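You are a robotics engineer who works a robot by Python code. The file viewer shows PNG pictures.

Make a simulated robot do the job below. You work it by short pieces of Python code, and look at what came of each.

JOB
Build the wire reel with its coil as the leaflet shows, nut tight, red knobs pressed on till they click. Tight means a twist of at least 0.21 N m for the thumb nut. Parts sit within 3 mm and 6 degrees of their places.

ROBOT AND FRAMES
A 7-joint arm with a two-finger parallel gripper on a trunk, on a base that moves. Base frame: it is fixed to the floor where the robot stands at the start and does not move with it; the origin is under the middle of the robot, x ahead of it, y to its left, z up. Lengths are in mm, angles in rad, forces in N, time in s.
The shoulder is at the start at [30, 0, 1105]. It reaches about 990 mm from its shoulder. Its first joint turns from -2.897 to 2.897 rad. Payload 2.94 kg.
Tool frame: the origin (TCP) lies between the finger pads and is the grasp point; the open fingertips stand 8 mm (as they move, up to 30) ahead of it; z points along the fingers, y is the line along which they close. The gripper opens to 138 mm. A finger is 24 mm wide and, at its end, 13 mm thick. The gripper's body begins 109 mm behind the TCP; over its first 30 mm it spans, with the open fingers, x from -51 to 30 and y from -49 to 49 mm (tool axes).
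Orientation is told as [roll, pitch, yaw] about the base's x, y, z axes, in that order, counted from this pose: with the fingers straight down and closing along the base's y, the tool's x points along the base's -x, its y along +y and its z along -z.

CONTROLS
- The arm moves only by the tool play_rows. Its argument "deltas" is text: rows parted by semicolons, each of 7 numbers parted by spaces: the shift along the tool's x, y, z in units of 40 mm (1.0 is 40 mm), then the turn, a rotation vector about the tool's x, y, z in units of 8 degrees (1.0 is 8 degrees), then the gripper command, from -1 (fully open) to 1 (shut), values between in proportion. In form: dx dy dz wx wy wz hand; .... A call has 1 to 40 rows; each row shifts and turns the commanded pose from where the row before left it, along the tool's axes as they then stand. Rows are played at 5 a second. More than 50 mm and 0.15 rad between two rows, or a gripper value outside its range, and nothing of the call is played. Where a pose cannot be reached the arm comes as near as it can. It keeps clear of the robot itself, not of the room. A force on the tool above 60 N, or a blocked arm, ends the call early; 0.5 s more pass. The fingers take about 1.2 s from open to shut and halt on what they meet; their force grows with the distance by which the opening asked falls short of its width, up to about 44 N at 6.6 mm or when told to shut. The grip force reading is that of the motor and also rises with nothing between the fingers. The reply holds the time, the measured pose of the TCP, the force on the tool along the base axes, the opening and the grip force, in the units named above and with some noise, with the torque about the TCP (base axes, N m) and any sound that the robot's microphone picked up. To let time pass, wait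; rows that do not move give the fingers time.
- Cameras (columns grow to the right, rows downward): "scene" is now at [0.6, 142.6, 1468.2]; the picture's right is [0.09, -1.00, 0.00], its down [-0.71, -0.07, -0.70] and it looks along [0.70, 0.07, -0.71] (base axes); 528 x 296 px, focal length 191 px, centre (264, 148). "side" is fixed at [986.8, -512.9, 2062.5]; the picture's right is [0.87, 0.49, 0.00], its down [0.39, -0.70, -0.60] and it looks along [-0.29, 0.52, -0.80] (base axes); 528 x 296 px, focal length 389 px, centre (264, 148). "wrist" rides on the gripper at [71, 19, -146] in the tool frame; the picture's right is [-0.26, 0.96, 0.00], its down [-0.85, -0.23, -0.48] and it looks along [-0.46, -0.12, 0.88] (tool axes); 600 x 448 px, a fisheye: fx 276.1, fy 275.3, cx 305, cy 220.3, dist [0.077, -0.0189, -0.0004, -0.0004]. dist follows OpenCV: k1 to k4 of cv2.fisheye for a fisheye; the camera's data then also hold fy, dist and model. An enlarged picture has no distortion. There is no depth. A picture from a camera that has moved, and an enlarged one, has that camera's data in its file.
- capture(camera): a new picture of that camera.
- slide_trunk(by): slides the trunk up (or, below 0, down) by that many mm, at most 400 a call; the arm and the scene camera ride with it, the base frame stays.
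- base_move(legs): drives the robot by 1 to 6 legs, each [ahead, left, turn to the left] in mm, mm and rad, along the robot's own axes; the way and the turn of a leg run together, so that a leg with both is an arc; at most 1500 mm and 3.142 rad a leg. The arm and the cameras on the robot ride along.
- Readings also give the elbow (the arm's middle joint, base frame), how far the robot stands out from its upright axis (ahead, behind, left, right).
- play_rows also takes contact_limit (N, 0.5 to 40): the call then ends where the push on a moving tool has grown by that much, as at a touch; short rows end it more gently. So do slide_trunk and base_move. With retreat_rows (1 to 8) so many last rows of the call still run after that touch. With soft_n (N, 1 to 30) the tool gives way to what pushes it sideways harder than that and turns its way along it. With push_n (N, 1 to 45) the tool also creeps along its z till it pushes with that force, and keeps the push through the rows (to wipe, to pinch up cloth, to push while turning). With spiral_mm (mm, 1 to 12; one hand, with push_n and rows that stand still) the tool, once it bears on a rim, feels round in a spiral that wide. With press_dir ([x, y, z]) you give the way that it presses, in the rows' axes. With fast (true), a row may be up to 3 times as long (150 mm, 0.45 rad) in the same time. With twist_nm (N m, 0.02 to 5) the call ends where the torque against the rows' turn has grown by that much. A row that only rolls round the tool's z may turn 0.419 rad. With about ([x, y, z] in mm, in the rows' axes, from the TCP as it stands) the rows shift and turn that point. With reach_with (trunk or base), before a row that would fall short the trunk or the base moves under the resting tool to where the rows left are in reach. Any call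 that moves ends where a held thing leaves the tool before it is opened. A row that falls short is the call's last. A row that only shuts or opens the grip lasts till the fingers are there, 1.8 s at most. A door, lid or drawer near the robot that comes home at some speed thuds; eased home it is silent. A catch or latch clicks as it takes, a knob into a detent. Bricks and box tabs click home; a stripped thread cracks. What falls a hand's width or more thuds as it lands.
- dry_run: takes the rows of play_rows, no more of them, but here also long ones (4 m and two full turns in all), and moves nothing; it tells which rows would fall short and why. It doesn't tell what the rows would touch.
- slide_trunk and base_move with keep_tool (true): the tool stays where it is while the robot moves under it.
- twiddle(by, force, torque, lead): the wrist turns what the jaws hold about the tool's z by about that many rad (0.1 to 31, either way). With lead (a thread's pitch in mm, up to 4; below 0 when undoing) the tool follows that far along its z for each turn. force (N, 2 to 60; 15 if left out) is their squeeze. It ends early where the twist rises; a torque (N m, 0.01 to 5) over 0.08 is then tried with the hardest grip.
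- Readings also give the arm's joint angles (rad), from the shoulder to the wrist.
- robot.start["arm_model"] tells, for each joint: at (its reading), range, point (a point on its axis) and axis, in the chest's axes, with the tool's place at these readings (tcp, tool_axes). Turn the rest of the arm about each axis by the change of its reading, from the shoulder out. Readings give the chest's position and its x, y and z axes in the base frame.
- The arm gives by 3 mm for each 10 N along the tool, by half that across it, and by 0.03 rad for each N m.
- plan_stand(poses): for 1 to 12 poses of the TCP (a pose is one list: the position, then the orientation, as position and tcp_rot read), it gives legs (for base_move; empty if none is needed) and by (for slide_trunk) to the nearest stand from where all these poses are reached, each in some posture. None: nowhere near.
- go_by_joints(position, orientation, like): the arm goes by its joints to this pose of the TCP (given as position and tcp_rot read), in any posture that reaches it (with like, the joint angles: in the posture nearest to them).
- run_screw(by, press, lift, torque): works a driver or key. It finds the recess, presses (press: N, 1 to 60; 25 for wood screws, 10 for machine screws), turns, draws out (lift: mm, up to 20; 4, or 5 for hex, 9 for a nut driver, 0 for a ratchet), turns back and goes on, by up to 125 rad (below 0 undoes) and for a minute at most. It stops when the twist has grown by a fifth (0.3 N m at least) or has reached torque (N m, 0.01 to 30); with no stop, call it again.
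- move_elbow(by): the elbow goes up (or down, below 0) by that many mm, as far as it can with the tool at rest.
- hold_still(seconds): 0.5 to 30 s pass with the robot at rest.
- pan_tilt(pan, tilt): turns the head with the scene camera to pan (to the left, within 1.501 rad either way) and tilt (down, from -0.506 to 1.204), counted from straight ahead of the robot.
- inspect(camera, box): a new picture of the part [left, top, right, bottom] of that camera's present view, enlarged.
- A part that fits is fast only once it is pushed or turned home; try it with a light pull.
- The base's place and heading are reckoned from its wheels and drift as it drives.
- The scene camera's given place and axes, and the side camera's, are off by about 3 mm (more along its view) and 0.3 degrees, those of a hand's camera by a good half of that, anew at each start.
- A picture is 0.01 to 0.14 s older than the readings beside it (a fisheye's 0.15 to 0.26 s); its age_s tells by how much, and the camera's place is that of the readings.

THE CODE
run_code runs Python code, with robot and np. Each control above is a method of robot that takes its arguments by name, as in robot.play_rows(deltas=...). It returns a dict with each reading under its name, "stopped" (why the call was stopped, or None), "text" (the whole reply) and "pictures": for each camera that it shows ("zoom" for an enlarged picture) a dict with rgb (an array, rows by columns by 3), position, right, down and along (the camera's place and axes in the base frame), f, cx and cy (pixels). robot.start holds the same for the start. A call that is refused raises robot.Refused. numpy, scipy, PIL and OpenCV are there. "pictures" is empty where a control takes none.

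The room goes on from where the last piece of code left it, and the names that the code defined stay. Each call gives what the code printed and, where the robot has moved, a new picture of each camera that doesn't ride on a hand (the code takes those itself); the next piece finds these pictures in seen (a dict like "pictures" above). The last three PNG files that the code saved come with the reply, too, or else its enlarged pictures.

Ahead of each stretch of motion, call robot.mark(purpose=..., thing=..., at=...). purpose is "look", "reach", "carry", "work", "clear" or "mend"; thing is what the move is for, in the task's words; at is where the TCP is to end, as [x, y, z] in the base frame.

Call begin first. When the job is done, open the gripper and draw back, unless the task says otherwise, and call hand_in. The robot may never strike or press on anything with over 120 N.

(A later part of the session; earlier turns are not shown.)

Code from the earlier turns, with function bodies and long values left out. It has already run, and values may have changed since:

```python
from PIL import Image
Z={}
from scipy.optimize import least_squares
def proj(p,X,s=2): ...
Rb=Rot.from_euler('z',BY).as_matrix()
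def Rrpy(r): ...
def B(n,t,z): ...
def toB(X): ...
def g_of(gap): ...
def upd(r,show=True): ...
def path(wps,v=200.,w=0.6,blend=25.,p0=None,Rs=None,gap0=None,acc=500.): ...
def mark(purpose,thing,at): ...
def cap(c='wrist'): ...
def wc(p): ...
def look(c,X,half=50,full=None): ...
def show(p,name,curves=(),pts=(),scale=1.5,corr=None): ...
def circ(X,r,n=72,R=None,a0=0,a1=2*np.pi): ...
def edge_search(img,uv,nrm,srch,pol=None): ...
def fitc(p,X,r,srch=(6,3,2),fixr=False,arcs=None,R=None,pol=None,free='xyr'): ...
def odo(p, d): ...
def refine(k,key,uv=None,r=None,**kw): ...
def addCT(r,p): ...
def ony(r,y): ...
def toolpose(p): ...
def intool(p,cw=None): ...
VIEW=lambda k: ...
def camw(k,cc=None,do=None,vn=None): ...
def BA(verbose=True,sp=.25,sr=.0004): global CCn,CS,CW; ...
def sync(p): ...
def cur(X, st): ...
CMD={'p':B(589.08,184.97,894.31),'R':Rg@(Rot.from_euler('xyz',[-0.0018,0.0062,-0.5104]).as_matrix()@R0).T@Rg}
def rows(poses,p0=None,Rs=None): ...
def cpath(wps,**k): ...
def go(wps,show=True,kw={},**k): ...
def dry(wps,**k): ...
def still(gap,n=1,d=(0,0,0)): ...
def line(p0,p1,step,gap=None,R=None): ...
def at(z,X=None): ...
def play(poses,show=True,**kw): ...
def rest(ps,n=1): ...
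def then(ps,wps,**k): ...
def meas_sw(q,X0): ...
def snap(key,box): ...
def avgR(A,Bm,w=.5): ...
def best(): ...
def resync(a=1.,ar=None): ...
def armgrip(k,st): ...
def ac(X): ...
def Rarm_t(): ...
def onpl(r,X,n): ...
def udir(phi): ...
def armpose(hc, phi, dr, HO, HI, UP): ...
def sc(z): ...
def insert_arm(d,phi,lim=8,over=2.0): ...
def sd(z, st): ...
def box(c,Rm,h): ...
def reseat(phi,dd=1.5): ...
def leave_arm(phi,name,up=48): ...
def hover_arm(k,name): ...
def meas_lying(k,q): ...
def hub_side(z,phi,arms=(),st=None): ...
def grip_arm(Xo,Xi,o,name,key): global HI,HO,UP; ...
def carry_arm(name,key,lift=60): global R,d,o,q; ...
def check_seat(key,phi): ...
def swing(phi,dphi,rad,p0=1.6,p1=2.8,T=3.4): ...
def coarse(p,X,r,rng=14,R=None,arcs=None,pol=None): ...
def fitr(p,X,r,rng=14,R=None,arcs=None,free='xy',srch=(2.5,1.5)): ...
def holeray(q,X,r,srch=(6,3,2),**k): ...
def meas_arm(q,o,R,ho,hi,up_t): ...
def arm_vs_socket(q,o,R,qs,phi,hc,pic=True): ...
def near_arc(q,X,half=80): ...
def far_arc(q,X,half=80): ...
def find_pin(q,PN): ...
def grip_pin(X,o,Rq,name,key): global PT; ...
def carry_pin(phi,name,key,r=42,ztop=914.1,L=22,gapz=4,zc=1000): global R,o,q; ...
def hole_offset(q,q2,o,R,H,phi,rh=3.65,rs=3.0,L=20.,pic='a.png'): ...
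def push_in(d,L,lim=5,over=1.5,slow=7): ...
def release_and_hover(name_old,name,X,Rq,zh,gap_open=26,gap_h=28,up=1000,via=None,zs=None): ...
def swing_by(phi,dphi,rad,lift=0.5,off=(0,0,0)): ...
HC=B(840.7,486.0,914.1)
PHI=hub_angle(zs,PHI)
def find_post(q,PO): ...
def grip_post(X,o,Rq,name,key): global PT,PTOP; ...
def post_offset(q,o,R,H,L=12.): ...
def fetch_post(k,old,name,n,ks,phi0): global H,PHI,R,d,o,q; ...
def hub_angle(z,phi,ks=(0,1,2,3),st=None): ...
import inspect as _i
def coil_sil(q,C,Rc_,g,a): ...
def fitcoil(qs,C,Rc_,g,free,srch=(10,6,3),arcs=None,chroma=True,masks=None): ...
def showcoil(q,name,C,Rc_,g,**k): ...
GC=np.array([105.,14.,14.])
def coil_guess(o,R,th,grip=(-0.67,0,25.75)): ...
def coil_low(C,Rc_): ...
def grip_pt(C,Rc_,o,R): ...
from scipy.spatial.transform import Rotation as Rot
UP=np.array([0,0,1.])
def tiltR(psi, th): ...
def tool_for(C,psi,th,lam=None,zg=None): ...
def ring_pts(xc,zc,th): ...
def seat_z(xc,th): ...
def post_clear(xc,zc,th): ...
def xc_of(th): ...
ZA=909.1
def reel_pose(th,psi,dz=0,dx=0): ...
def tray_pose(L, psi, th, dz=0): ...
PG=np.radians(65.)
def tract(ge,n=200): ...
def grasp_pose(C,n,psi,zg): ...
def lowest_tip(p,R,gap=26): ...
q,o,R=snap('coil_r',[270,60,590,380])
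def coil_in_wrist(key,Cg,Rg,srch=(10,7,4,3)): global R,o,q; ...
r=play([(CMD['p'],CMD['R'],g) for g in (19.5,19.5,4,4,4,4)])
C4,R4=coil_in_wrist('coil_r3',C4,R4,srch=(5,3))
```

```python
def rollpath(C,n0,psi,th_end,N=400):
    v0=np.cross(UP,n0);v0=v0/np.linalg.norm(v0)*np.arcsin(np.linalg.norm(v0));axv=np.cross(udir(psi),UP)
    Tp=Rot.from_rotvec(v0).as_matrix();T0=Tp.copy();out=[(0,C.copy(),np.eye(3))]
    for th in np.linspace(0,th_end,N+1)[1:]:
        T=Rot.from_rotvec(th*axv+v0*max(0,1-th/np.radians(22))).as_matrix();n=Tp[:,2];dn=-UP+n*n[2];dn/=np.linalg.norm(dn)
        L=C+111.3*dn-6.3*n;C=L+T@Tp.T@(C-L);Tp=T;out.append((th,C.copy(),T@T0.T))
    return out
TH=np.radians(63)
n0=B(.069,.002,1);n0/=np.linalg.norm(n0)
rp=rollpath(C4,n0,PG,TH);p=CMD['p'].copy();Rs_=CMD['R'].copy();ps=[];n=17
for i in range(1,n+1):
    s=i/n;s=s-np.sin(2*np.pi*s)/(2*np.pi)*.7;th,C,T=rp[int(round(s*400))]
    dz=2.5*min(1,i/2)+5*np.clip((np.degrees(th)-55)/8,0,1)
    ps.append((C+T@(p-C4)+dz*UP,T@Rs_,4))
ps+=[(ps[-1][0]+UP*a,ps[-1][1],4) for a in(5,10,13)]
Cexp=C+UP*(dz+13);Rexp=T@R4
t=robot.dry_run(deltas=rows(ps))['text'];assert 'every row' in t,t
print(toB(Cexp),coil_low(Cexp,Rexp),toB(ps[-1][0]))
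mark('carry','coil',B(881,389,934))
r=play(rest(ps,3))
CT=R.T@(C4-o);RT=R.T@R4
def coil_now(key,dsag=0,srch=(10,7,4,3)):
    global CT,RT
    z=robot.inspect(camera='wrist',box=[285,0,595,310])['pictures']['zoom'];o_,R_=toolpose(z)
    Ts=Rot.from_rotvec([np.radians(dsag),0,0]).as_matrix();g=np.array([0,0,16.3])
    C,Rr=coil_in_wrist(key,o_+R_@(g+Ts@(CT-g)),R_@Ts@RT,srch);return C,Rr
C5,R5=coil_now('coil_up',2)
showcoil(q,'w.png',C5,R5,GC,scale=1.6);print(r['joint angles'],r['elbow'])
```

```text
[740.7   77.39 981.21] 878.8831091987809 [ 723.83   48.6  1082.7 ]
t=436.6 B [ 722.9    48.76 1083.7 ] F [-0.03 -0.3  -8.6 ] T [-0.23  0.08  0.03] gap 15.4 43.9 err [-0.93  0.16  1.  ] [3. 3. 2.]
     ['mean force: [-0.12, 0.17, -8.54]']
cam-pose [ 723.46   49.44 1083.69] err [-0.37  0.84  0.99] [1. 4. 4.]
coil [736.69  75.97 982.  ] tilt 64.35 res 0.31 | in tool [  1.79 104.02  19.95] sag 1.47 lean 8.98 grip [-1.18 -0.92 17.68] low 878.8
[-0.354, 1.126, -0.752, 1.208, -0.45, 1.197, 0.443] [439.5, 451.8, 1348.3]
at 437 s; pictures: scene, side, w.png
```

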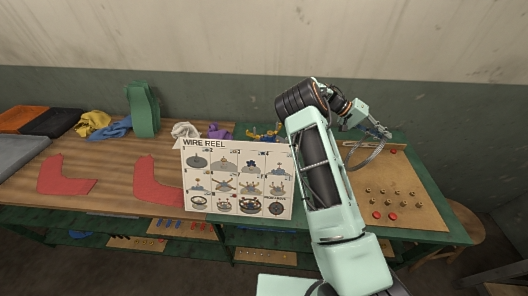

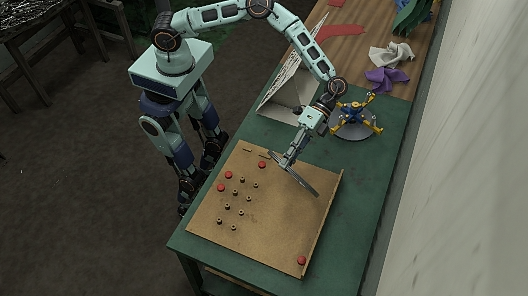

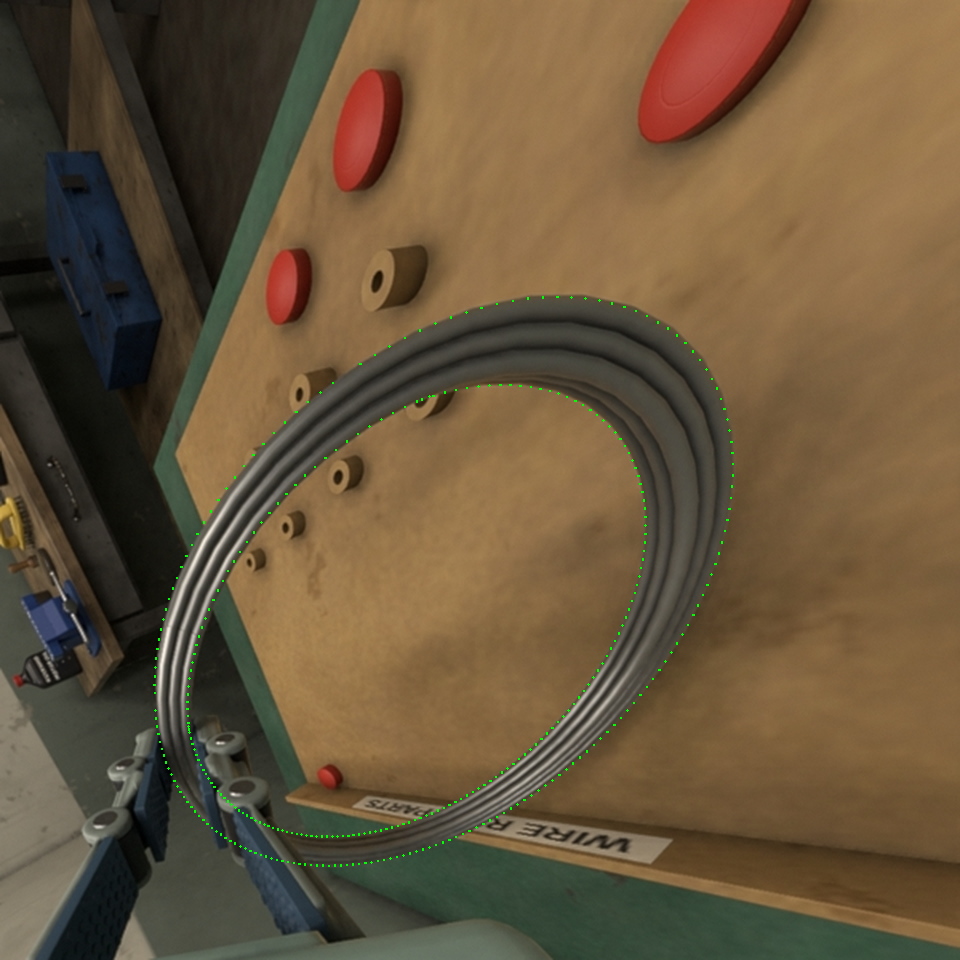

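```python
def set_rel(C,Rr):
    global CT,RT,FT
    CT=R.T@(C-o);RT=R.T@Rr;n=RT[:,2];u=grip_pt(C,Rr,o,R)-CT;u/=np.linalg.norm(u);FT=np.stack([u,np.cross(n,u),n],1)
CT0=CT.copy();RT0=RT.copy()
set_rel(C5,R5)
def tool_at(C,psi,th):
    T=tiltR(psi,th);u=udir(psi);Rw=np.stack([T@u,T@np.cross(UP,u),T@UP],1)@FT.T
    return C-Rw@CT,Rw
# hub angle from the post tops (side camera)
zs_=sd(look('side',at(950,HC),44),3)
def post_tops(q,phi,c=None,ks=range(4),rng=6,z=954.2):
    out={}
    for k in ks:
        X=at(z,(HC if c is None else c)+86*udir(phi+k*np.pi/2))
        try:
            Xf,rf,res=fitr(q,X,7.5,rng,arcs=near_arc(q,X,110) if False else None);out[k]=(Xf,res)
        except Exception as e: pass
    return out
zp=sd(Z['posts_done'],3);pt=post_tops(zp,PHI)
for k,(X,res) in pt.items(): v=toB(X-HC);print(k,toB(X),round(res,2),'r %.1f'%np.hypot(v[0],v[1]),'phi %.1f'%((np.degrees(np.arctan2(-v[1],-v[0]))-90*k)%360))
print('centre',toB(np.mean([X for X,_ in pt.values()],0)))
TH=np.radians(64.3);PR=PHI+np.pi/4
Ce=reel_pose(TH,PR);print(toB(Ce))
wp=[]
for s,z,f in[(0.04,1030,0.03),(.3,1084,.3),(.55,1090,.6),(.8,1090,.87),(1,1088,1)]:
    wp.append((*tool_at(at(z,C5+(Ce-C5)*s),PG+(PR-PG)*f,TH),None))
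wp.append((*tool_at(Ce+UP*62,PR,TH),None))
ps=cpath(wp,v=130,acc=150,w=.35,blend=30);print(len(ps))
for a,b,_ in ps[::2]: 
    Cc=a+b@CT;print(np.round(toB(Cc)),round(coil_low(Cc,b@RT)),'tilt %.1f'%np.degrees(np.arccos((b@RT)[2,2])),'cam',np.round(toB(a+b@[80,19,-160])),'wrist',np.round(toB(a-b[:,2]*272)))
print(robot.dry_run(deltas=rows(ps))['text'])
show(zp,'w.png',curves=[circ(X,7.5) for X,_ in pt.values()],scale=2.2)
```

```text
0 [808.72 406.09 954.2 ] 0.11 r 86.1 phi 68.2
1 [922.86 454.92 954.2 ] 0.1 r 87.8 phi 69.3
2 [873.48 568.37 954.2 ] 0.11 r 88.6 phi 68.3
3 [760.19 520.2  954.2 ] 0.09 r 87.5 phi 67.0
centre [841.31 487.4  954.2 ]
[820.48 530.65 990.01]
26
[738.  76. 984.] 880 tilt 64.3 cam [ 688.  219. 1135.] wrist [ 786.  284. 1208.]
[ 739.   84. 1005.] 902 tilt 64.3 cam [ 687.  227. 1155.] wrist [ 784.  294. 1229.]
[ 743.  111. 1037.] 934 tilt 64.3 cam [ 684.  252. 1186.] wrist [ 778.  323. 1260.]
[ 752.  156. 1058.] 955 tilt 64.3 cam [ 680.  292. 1207.] wrist [ 767.  371. 1282.]
[ 760.  202. 1079.] 975 tilt 64.3 cam [ 676.  331. 1227.] wrist [ 756.  417. 1302.]
[ 769.  251. 1086.] 983 tilt 64.3 cam [ 672.  370. 1235.] wrist [ 742.  464. 1309.]
[ 778.  301. 1089.] 985 tilt 64.3 cam [ 668.  408. 1238.] wrist [ 727.  509. 1312.]
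[ 787.  350. 1090.] 987 tilt 64.3 cam [ 666.  445. 1239.] wrist [ 714.  552. 1313.]
[ 796.  399. 1090.] 987 tilt 64.3 cam [ 667.  481. 1239.] wrist [ 703.  593. 1313.]
[ 805.  448. 1090.] 987 tilt 64.3 cam [ 668.  518. 1239.] wrist [ 694.  632. 1313.]
[ 814.  497. 1089.] 986 tilt 64.3 cam [ 674.  559. 1238.] wrist [ 693.  674. 1312.]
[ 820.  529. 1076.] 972 tilt 64.3 cam [ 677.  584. 1224.] wrist [ 691.  700. 1299.]
[ 820.  531. 1055.] 952 tilt 64.3 cam [ 677.  586. 1204.] wrist [ 692.  702. 1278.]
every row is in reach
at 437 s; pictures: scene, side, w.png
```

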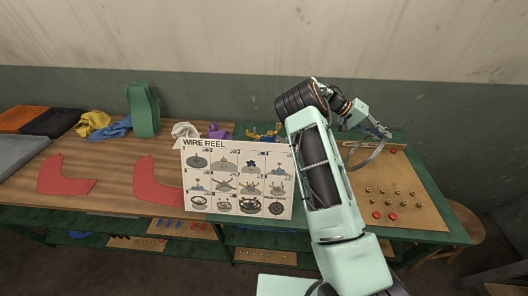

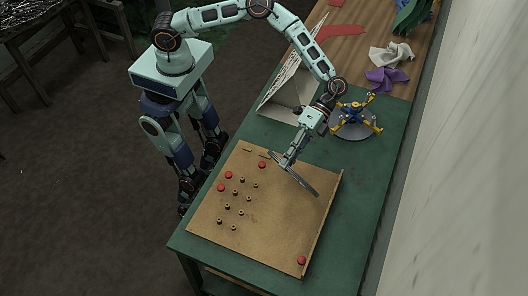

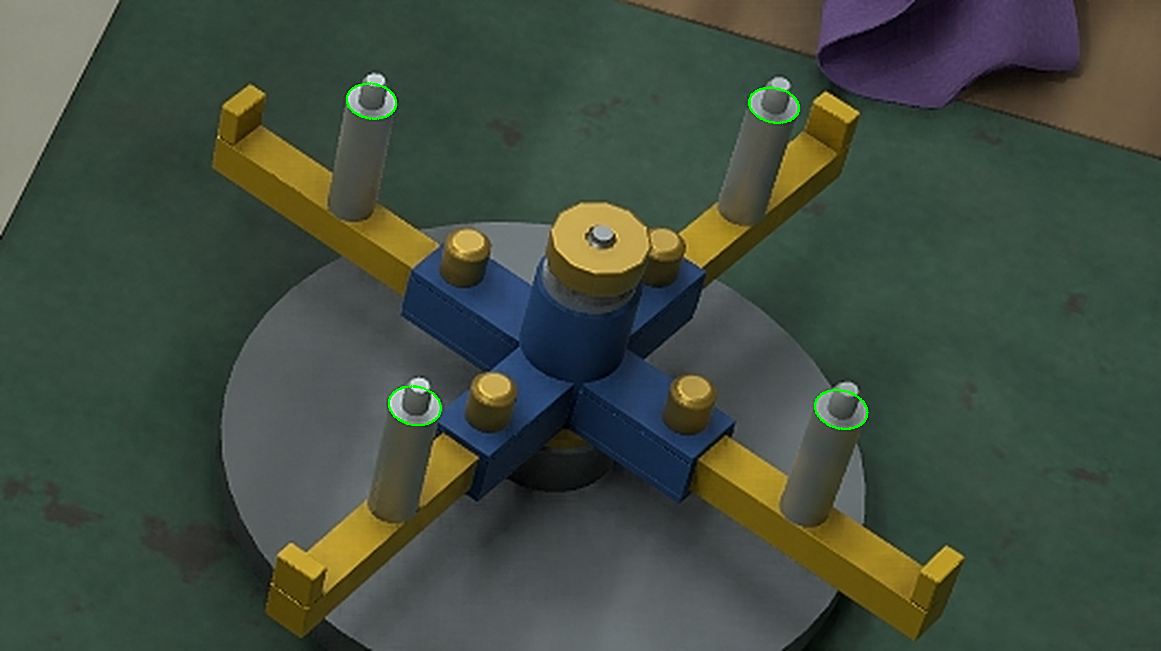

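```python
PHI=np.radians(68.2);PR=PHI+np.pi/4;Ce=reel_pose(TH,PR)
wp=[]
for s,z,f in[(0.04,1030,0.03),(.3,1084,.3),(.55,1090,.6),(.8,1090,.87),(1,1088,1)]:
    wp.append((*tool_at(at(z,C5+(Ce-C5)*s),PG+(PR-PG)*f,TH),None))
wp.append((*tool_at(Ce+UP*64,PR,TH),None))
ps=cpath(wp,v=130,acc=150,w=.35,blend=30)
mark('carry','coil',B(881,389,934))
r=play(rest(ps,3));print(r['joint angles'],toB(r['elbow']))
C5,R5=coil_now('coil_hov')
def reel_curves(phi=None,c=None):
    phi=PHI if phi is None else phi;c=HC if c is None else c;cs=[]
    for k in range(4):
        cs+=[circ(at(954.2,c+87.3*udir(phi+k*np.pi/2)),7.5,36),circ(at(963.3,c+87.5*udir(phi+k*np.pi/2)),2.8,18),circ(at(909.1,c+86*udir(phi+k*np.pi/2)),7.5,36)]
    return cs
zf=wc(robot.capture(camera='wrist')['pictures']['wrist']);showcoil(zf,'w.png',C5,R5,GC,curves=reel_curves(),scale=2)
zs_=sd(look('side',at(990,HC),62),3);showcoil(zs_,'w2.png',C5,R5,GC,curves=reel_curves(),scale=2.2)
```

```text
t=442.5 B [ 828.27  503.35 1156.2 ] F [-0.02 -0.2  -8.6 ] T [-0.27 -0.1   0.  ] gap 15.4 43.5 err [-1.22  1.14  0.59] [2. 3. 5.]
     ['mean force: [0.24, 0.08, -8.23]']
[-0.894, 1.084, -0.593, 0.929, -0.62, 1.274, 0.309] [ 381.48  552.75 1358.5 ]
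cam-pose [ 829.7   502.57 1156.26] err [0.21 0.36 0.65] [-2.  0.  3.]
coil [ 820.98  531.41 1054.4 ] tilt 65.14 res 0.35 | in tool [  2.13 104.38  19.59] sag 2.21 lean 9.22 grip [-1.48 -0.5  16.07] low 950.6
at 443 s; pictures: scene, side, w.png, w2.png
```

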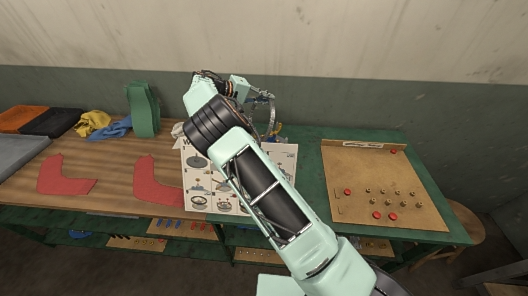

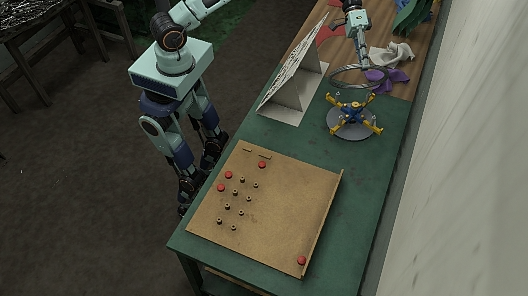

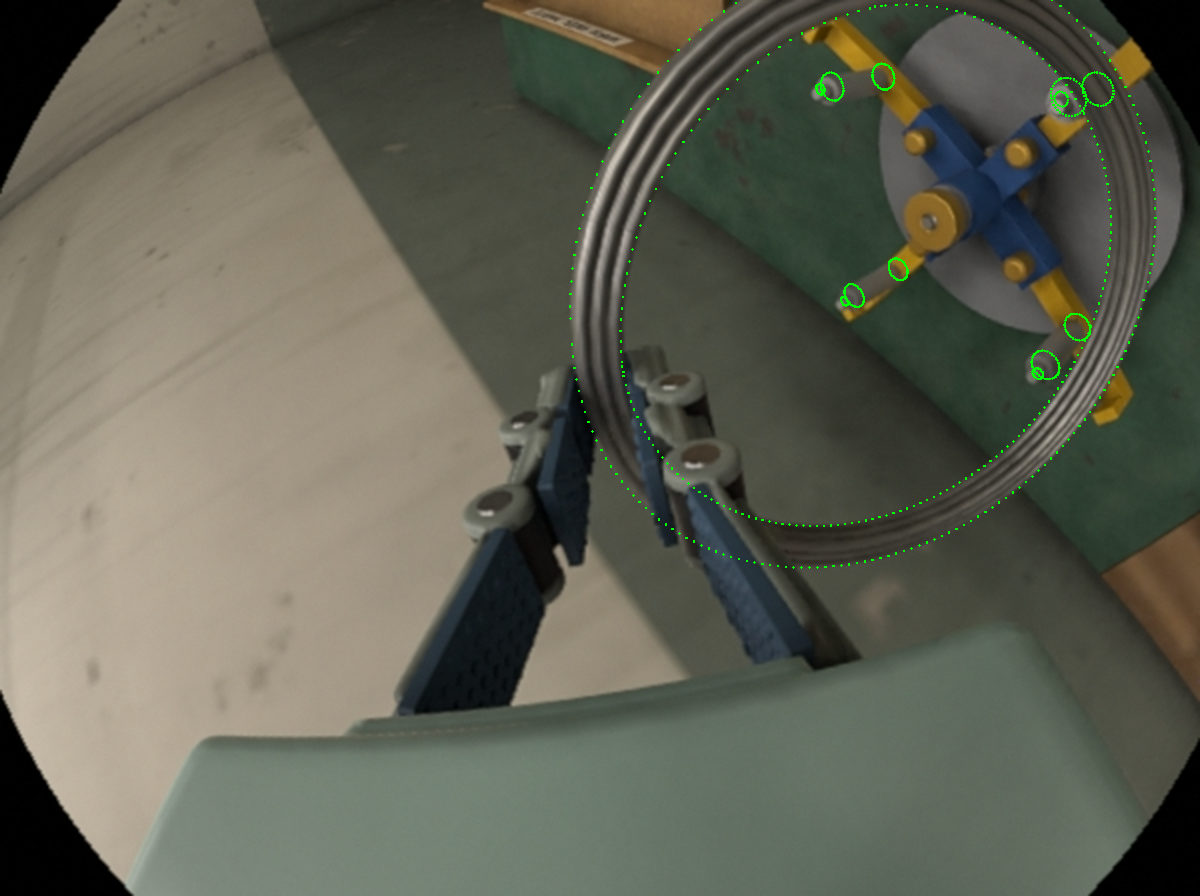

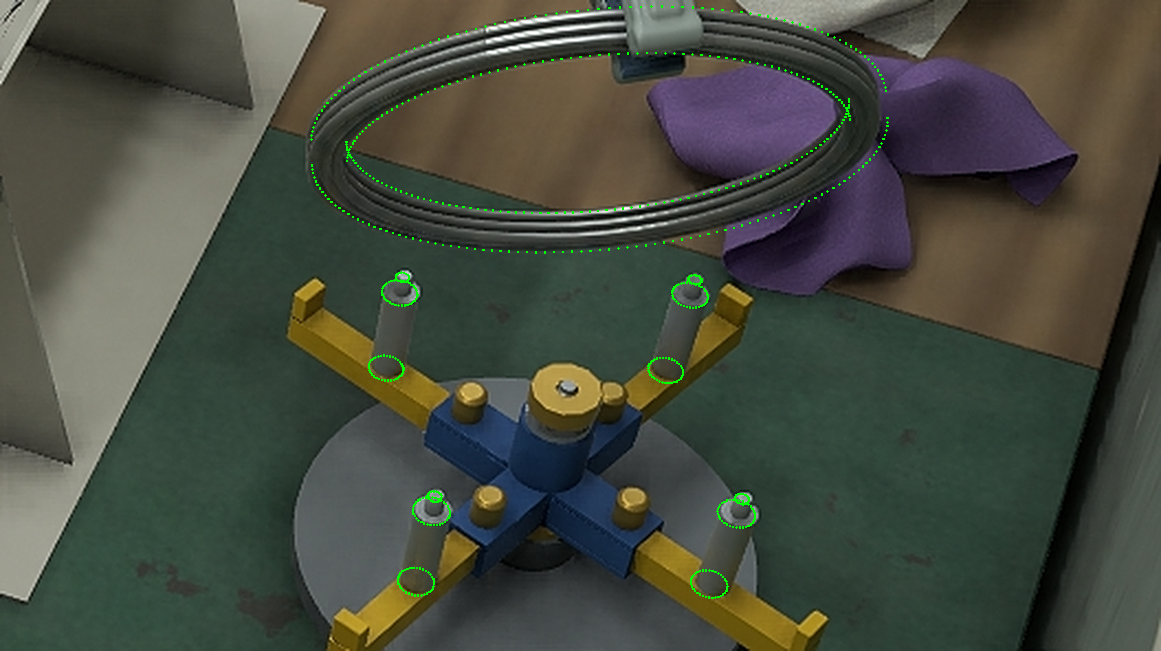

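```python
PTOP={k:X for k,(X,_) in pt.items()}
def cam_move(q,x):
    q=dict(q);Rr=Rot.from_rotvec(x[3:]).as_matrix();q['position']=np.array(q['position'])+x[:3]
    for a in('right','down','along'): q[a]=Rr@np.array(q[a])
    return q
def wrist_posts(ks=range(4),tops=None,name=None,rng=40):
    tops=tops or PTOP;full=wc(robot.capture(camera='wrist')['pictures']['wrist']);obs={};ims=[]
    for k in ks:
        z=wc(look('wrist',tops[k],22,full));X,_,res=fitr(z,tops[k],7.5,rng,srch=(5,3));obs[k]=(X,res,z)
        ims.append(show(z,None,curves=[circ(X,7.5,48)],pts=[tops[k]],scale=.7));print(k,toB(X-tops[k]),'res %.2f'%res)
    if name:
        im=Image.new('RGB',(sum(i.width for i in ims),ims[0].height));x=0
        for i in ims: im.paste(i,(x,0));x+=i.width
        im.save(name)
    return obs
obs=wrist_posts(name='w.png',rng=5)
C6,R6,_,res=fitcoil([zs_],C5,R5,GC,[0,1,3,4],srch=(5,3,2),chroma=False,arcs=[(0,360)]);print(toB(C6-C5),res,np.degrees(np.arccos(R6[2,2])))
showcoil(zs_,'w2.png',C6,R6,GC,curves=reel_curves(),scale=2.2)
```

```text
0 [0.35 0.79 0.  ] res 1.27
1 [-0.29 -1.02  0.  ] res 1.15
2 [0.34 0.09 0.  ] res 1.01
3 [0.33 0.14 0.  ] res 1.21
[-2.48 -0.91  0.  ] 0.2272593036011763 64.85975315348405
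at 443 s; pictures: w.png, w2.png
```

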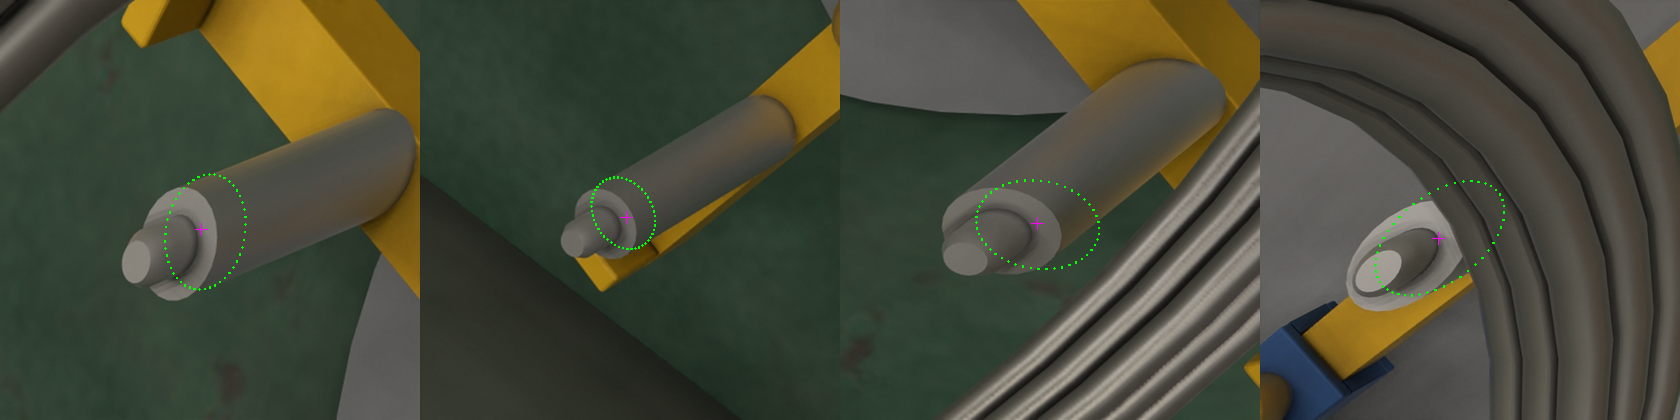

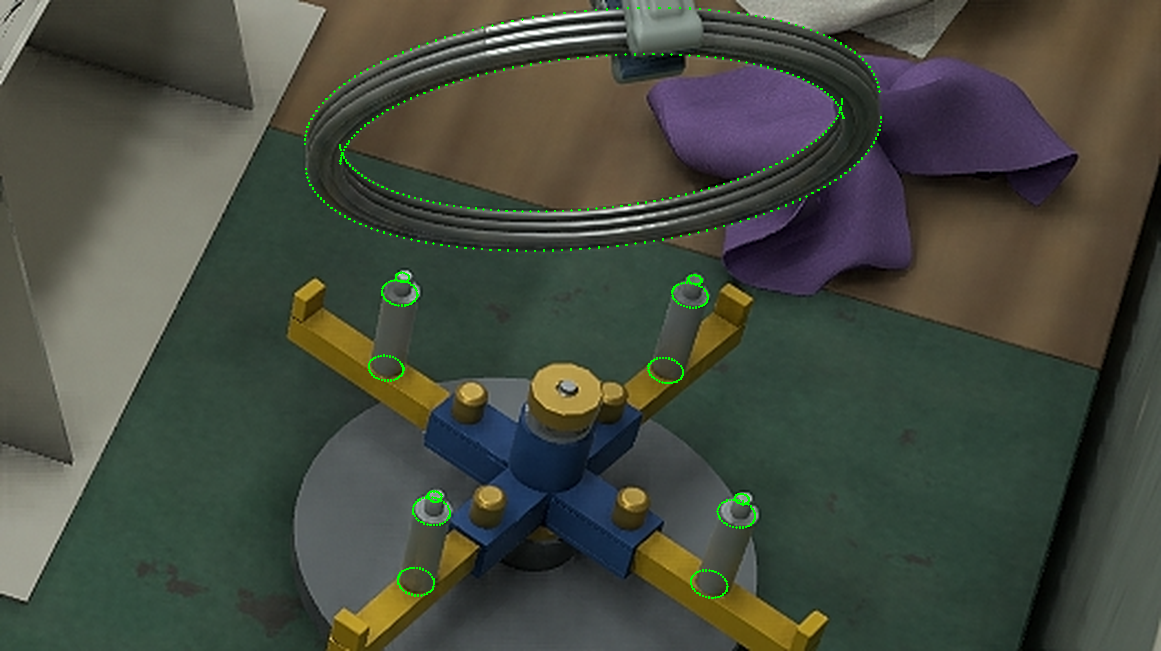

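```python
def solve_cam(obs,tops):
    def f(x):
        e=[]
        for k,(X,res,z) in obs.items():
            z2=cam_move(z,x);d=np.linalg.norm(X-z['position'])
            e+=list((proj(z2,tops[k],1)[0]-proj(z,X,1)[0])*d/z['f']/.4)
        return np.r_[e,x[:3]/2.,x[3:]/.005]
    s=least_squares(f,np.zeros(6),loss='soft_l1');print('cam shift',toB(s.x[:3]),'rot',np.round(Rb.T@s.x[3:]*1000,1),'res',np.round(s.fun[:-6]*.4,2));return s.x
obs=wrist_posts(ks=[0,1,2,3],name='w.png',rng=55)
xcam=solve_cam({k:v for k,v in obs.items() if v[1]<.6},PTOP)
qc=cam_move(q,xcam)
C7,R7,_,res=fitcoil([qc],C6,R6,GC,[0,1,2,3,4],srch=(6,4,3));print('wrist',toB(C7),res,np.degrees(np.arccos(R7[2,2])))
print('side',toB(C6),'want',toB(Ce))
def local(C,psi): 
    v=C-at(ZA,HC);u=udir(psi);return np.round([-v@u,v@np.cross(UP,-u),v[2]],1)
print(local(C7,PR),local(C6,PR),local(Ce,PR))
```

```text
0 [ 3.22 -3.63  0.  ] res 0.26
1 [ 4.46 -3.73  0.  ] res 0.18
2 [ 4.25 -2.62  0.  ] res 0.32
3 [ 3.28 -2.45  0.  ] res 0.26
cam shift [-2.45  1.4  -1.09] rot [1.9 2.7 3.7] res [ 0.04  0.11 -0.02  0.    0.01 -0.01  0.01 -0.09]
wrist [ 818.35  533.53 1052.91] 0.3597432247555203 64.98137426013498
side [ 818.5  530.5 1054.4] want [821.39 531.05 990.01]
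[ 52.5   1.8 143.8] [ 49.6   2.9 145.3] [49.   0.  80.9]
at 443 s; pictures: w.png
```

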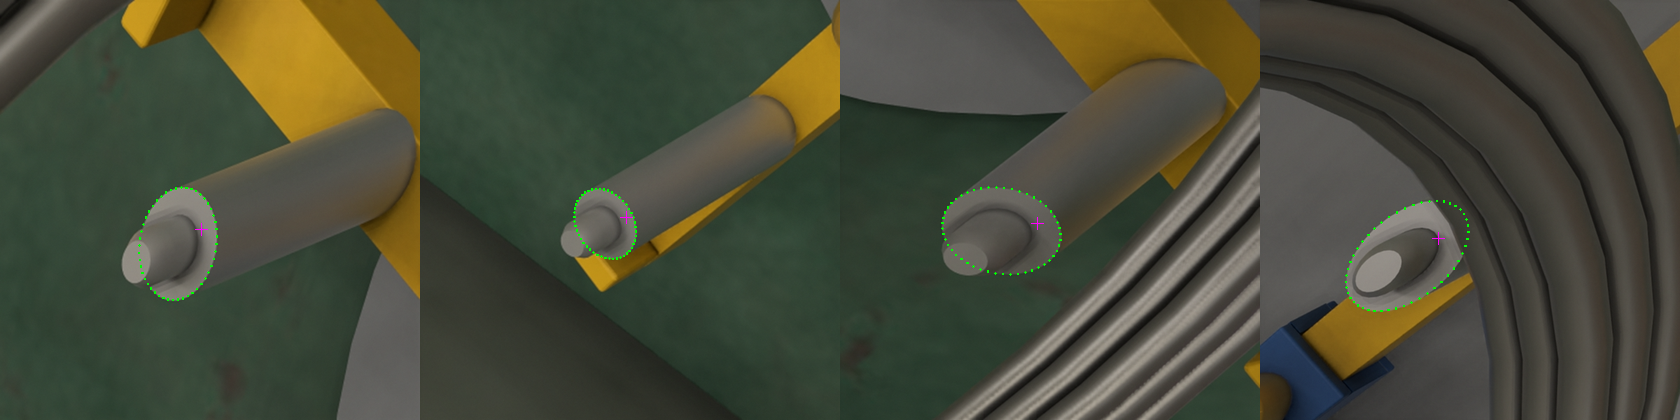

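```python
ZS=955.3
pt=post_tops(zp,PHI,z=ZS);PTOP={k:X for k,(X,_) in pt.items()};print(toB(np.mean(list(PTOP.values()),0)))
xcam=solve_cam(obs,PTOP);qc=cam_move(q,xcam);zsc=zs_
C7,R7,_,res=fitcoil([qc],C7,R7,GC,[0,1,2,3,4],srch=(4,3));print('wrist',toB(C7),local(C7,PR),res)
def rel_cmd(C,Rr):
    global CT,RT,FT
    CT=CMD['R'].T@(C-CMD['p']);RT=CMD['R'].T@Rr;n=RT[:,2];u=np.array([0,0,16.3])-CT;u-=n*(u@n);u/=np.linalg.norm(u);FT=np.stack([u,np.cross(n,u),n],1)
def ring_angles(Rr,psi=None):
    n=Rr[:,2];u=udir(PR if psi is None else psi);return np.degrees(np.arctan2(-n@u,n[2])).round(2),np.degrees(np.arcsin(n@np.cross(UP,-u))).round(2)
print(ring_angles(R7),ring_angles(R6))
CTw,RTw=R.T@(C5-o),R.T@R5
rel_cmd(C7,R7);TH=np.radians(65)
Ce=reel_pose(TH,PR,dx=-1);print(local(Ce,PR))
p1,Rs_=tool_at(Ce,PR,TH);print(toB(p1-CMD['p']),Rb.T@Rot.from_matrix(Rs_@CMD['R'].T).as_rotvec()*1000)
mark('carry','coil',B(881,389,934))
ps=cpath([(p1+UP*50,Rs_,None),(p1+UP*6,Rs_,None)],v=55)
r=play(ps,show=True)
r=play(line(p1+UP*6,p1-UP*3,1.2),contact_limit=2.5);print(toB(CMD['p']-p1),r['stopped'])
def coil_meas(key,dsag=0):
    global CTw,RTw
    z=robot.inspect(camera='wrist',box=[285,0,595,310])['pictures']['zoom'];o_,R_=toolpose(z)
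    Ts=Rot.from_rotvec([np.radians(dsag),0,0]).as_matrix();g=np.array([0,0,16.3])
    C,Rr=coil_in_wrist(key,o_+R_@(g+Ts@(CTw-g)),R_@Ts@RTw,(8,5,3));CTw,RTw=R.T@(C-o),R.T@Rr;return C,Rr
C5,R5=coil_meas('coil_seat')
zf=wc(robot.capture(camera='wrist')['pictures']['wrist']);showcoil(zf,'w.png',C5,R5,GC,curves=reel_curves(),scale=2)
zs_=sd(look('side',at(960,HC),62),3);showcoil(zs_,'w2.png',C5,R5,GC,curves=reel_curves(),scale=2.2);print(toB(r['elbow']))
```

```text
[841.4  486.32 955.3 ]
cam shift [-2.25  0.4  -0.44] rot [1.2 2.3 3.5] res [ 0.05  0.1   0.01  0.01 -0.02  0.04 -0.03 -0.13]
wrist [ 818.62  532.37 1053.54] [ 51.3   2.  144.4] 0.385518271985694
(np.float64(64.99), np.float64(-0.02)) (np.float64(64.86), np.float64(0.36))
[48.8  0.  82.4]
[  2.21  -1.72 -62.05] [ 2.06 -5.47 -2.37]
t=444.1 B [ 830.22  501.75 1100.1 ] F [ 0.09 -0.11 -9.  ] T [-0.26 -0.07 -0.01] gap 15.4 44.1 err [-1.48  1.26  0.54] [-0.  7.  7.]
t=446.2 B [ 829.8   501.59 1094.7 ] F [-0.94  0.6  -7.6 ] T [-0.12 -0.05 -0.03] gap 15.4 44.0 err [-1.9  1.1  0. ] [3. 8. 6.]
     ["stopped in row 8: the force on the tool changed by as much as was asked; the commanded pose now lies on the row's line, as far along as the tool got"]
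[0.   0.   1.14] stopped in row 8: the force on the tool changed by as much as was asked; the commanded pose now lies on the row's line, as far along as the tool got
cam-pose [ 830.07  501.16 1094.95] err [-1.63  0.67  0.25] [3. 4. 4.]
coil [821.5  530.58 993.1 ] tilt 64.69 res 0.48 | in tool [  2.25 104.49  19.74] sag 2.08 lean 9.14 grip [-1.39 -0.4  16.47] low 889.6
[ 397.1   563.13 1325.2 ]
at 446 s; pictures: scene, side, w.png, w2.png
```

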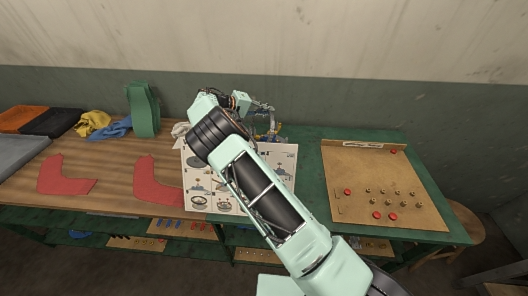

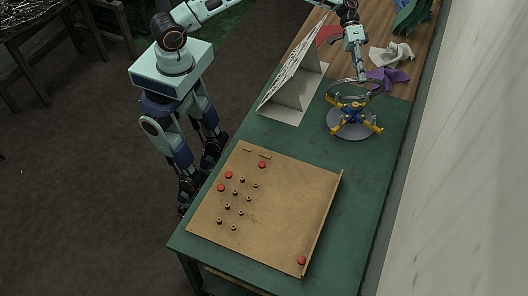

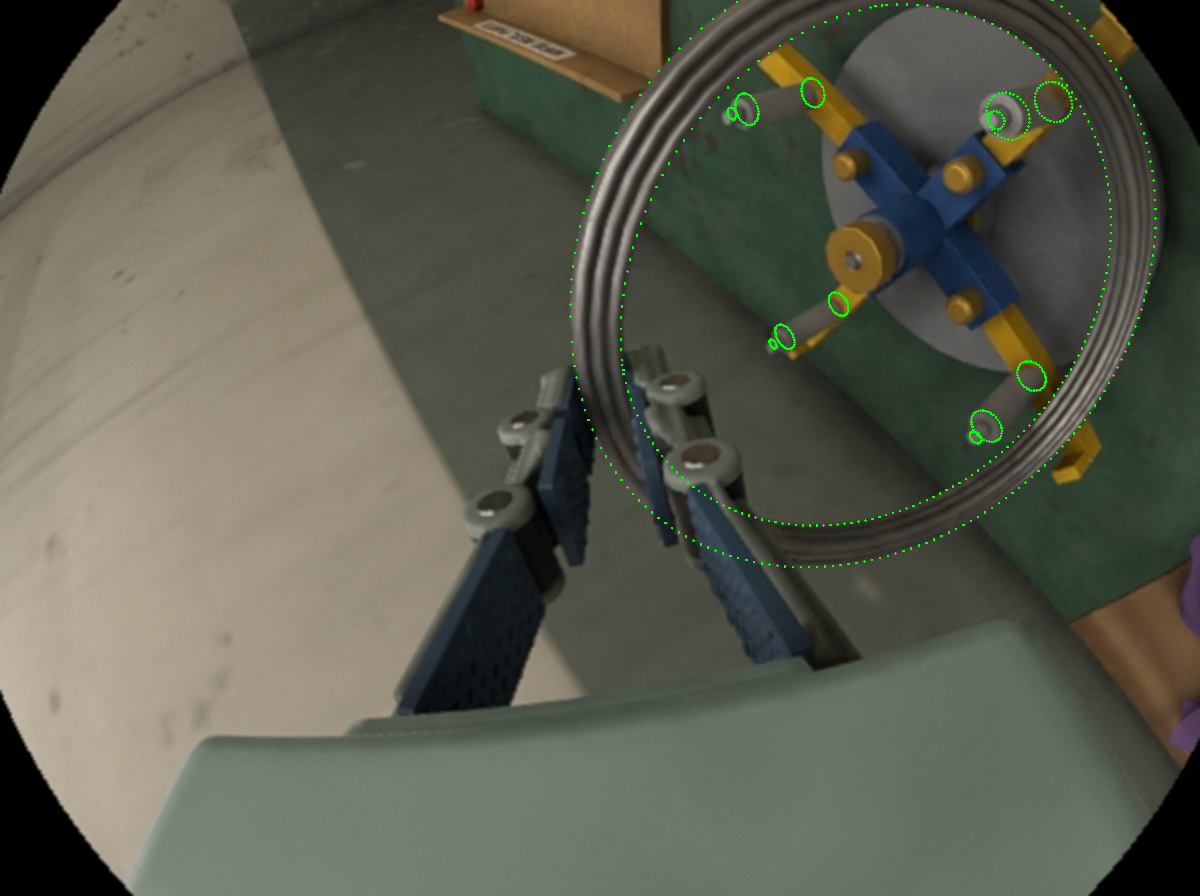

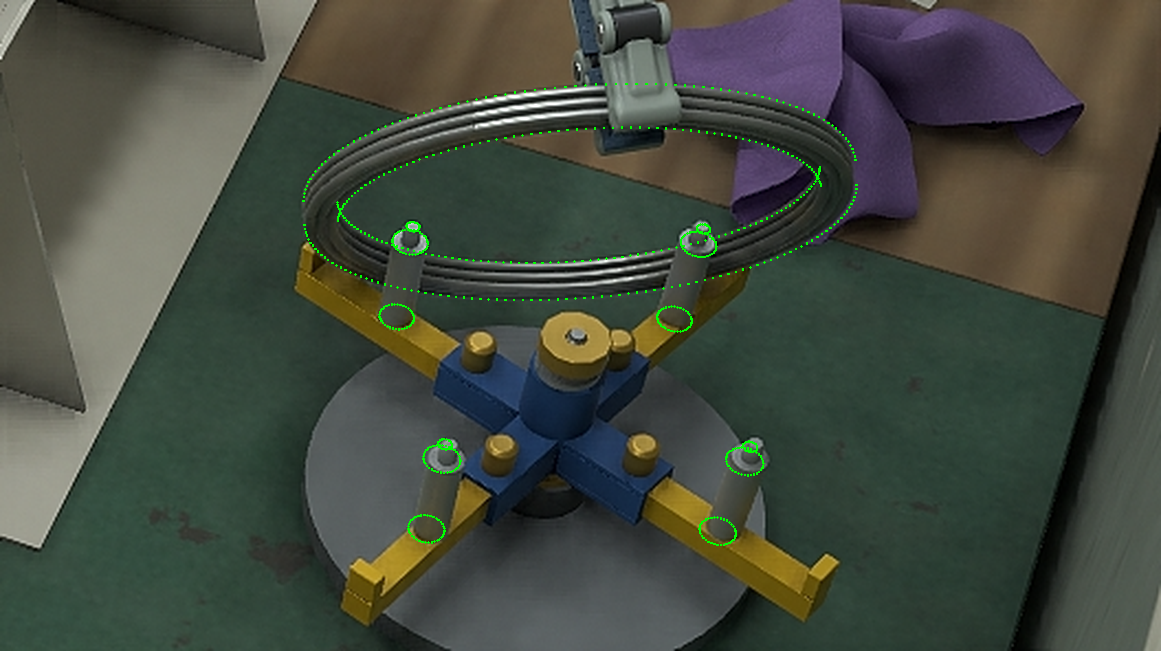

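```python
def pivot_rows(a0,a1,n,dzf,dxf=lambda a:0,dy=0,ease=.7):
    ps=[]
    for i in range(1,n+1):
        s=i/n;s=s-np.sin(2*np.pi*s)/(2*np.pi)*ease;a=a0+(a1-a0)*s;th=np.radians(a)
        C=reel_pose(th,PR,dz=dzf(a),dx=dxf(a))+np.cross(UP,-udir(PR))*dy
        ps.append((*tool_at(C,PR,th),4))
    return ps
ps=pivot_rows(65,24,14,lambda a:np.interp(a,[24,35,55,65],[-1,-.7,.9,1.1]),lambda a:np.interp(a,[24,45,65],[0,-1,-1]))
t=robot.dry_run(deltas=rows(ps))['text'];assert 'every row' in t,t
r=play(rest(ps,3))
C5,R5=coil_meas('coil_24');qcoil=q
zs_=sd(look('side',at(940,HC),52),3)
pt=post_tops(zs_,PHI,z=ZS,rng=9);PT2={k:X for k,(X,_) in pt.items()}
for k,(X,res) in pt.items(): v=toB(X-HC);print(k,toB(X),round(res,2),'r %.1f'%np.hypot(v[0],v[1]),'phi %.1f'%((np.degrees(np.arctan2(-v[1],-v[0]))-90*k)%360))
showcoil(zs_,'w2.png',C5,R5,GC,curves=[circ(X,7.5) for X in PT2.values()],scale=2.2)
zf=wc(robot.capture(camera='wrist')['pictures']['wrist']);showcoil(zf,'w1.png',C5,R5,GC,curves=reel_curves(),scale=2)
obs=wrist_posts(ks=[0,1,2,3],tops=PT2,name='w.png',rng=55)
```

```text
t=449.6 B [ 868.71  410.4  1005.3 ] F [-0.87  1.29 -5.1 ] T [-0.09  0.04  0.04] gap 15.4 43.8 err [-2.25  1.51  0.37] [5. 3. 2.]
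     ['mean force: [-0.33, 0.93, -4.56]']
cam-pose [ 870.24  410.16 1004.83] err [-0.72  1.27 -0.1 ] [ 4. -0.  1.]
coil [838.24 494.46 948.12] tilt 23.46 res 0.48 | in tool [  2.57 104.71  19.39] sag 1.84 lean 8.85 grip [-1.33 -0.18 16.58] low 897.8
0 [809.84 405.75 955.3 ] 0.16 r 86.0 phi 69.0
1 [923.03 456.27 955.3 ] 0.18 r 87.5 phi 70.1
2 [872.83 567.24 955.3 ] 0.13 r 87.4 phi 68.4
3 [759.28 516.41 955.3 ] 0.11 r 86.9 phi 69.5
0 [ 1.36 -0.43  0.  ] res 0.46
1 [ 1.66 -0.95  0.  ] res 0.56
2 [ 1.13 -0.28  0.  ] res 0.43
3 [1.63 0.51 0.  ] res 0.44
at 450 s; pictures: scene, side, w2.png, w1.png, w.png
```

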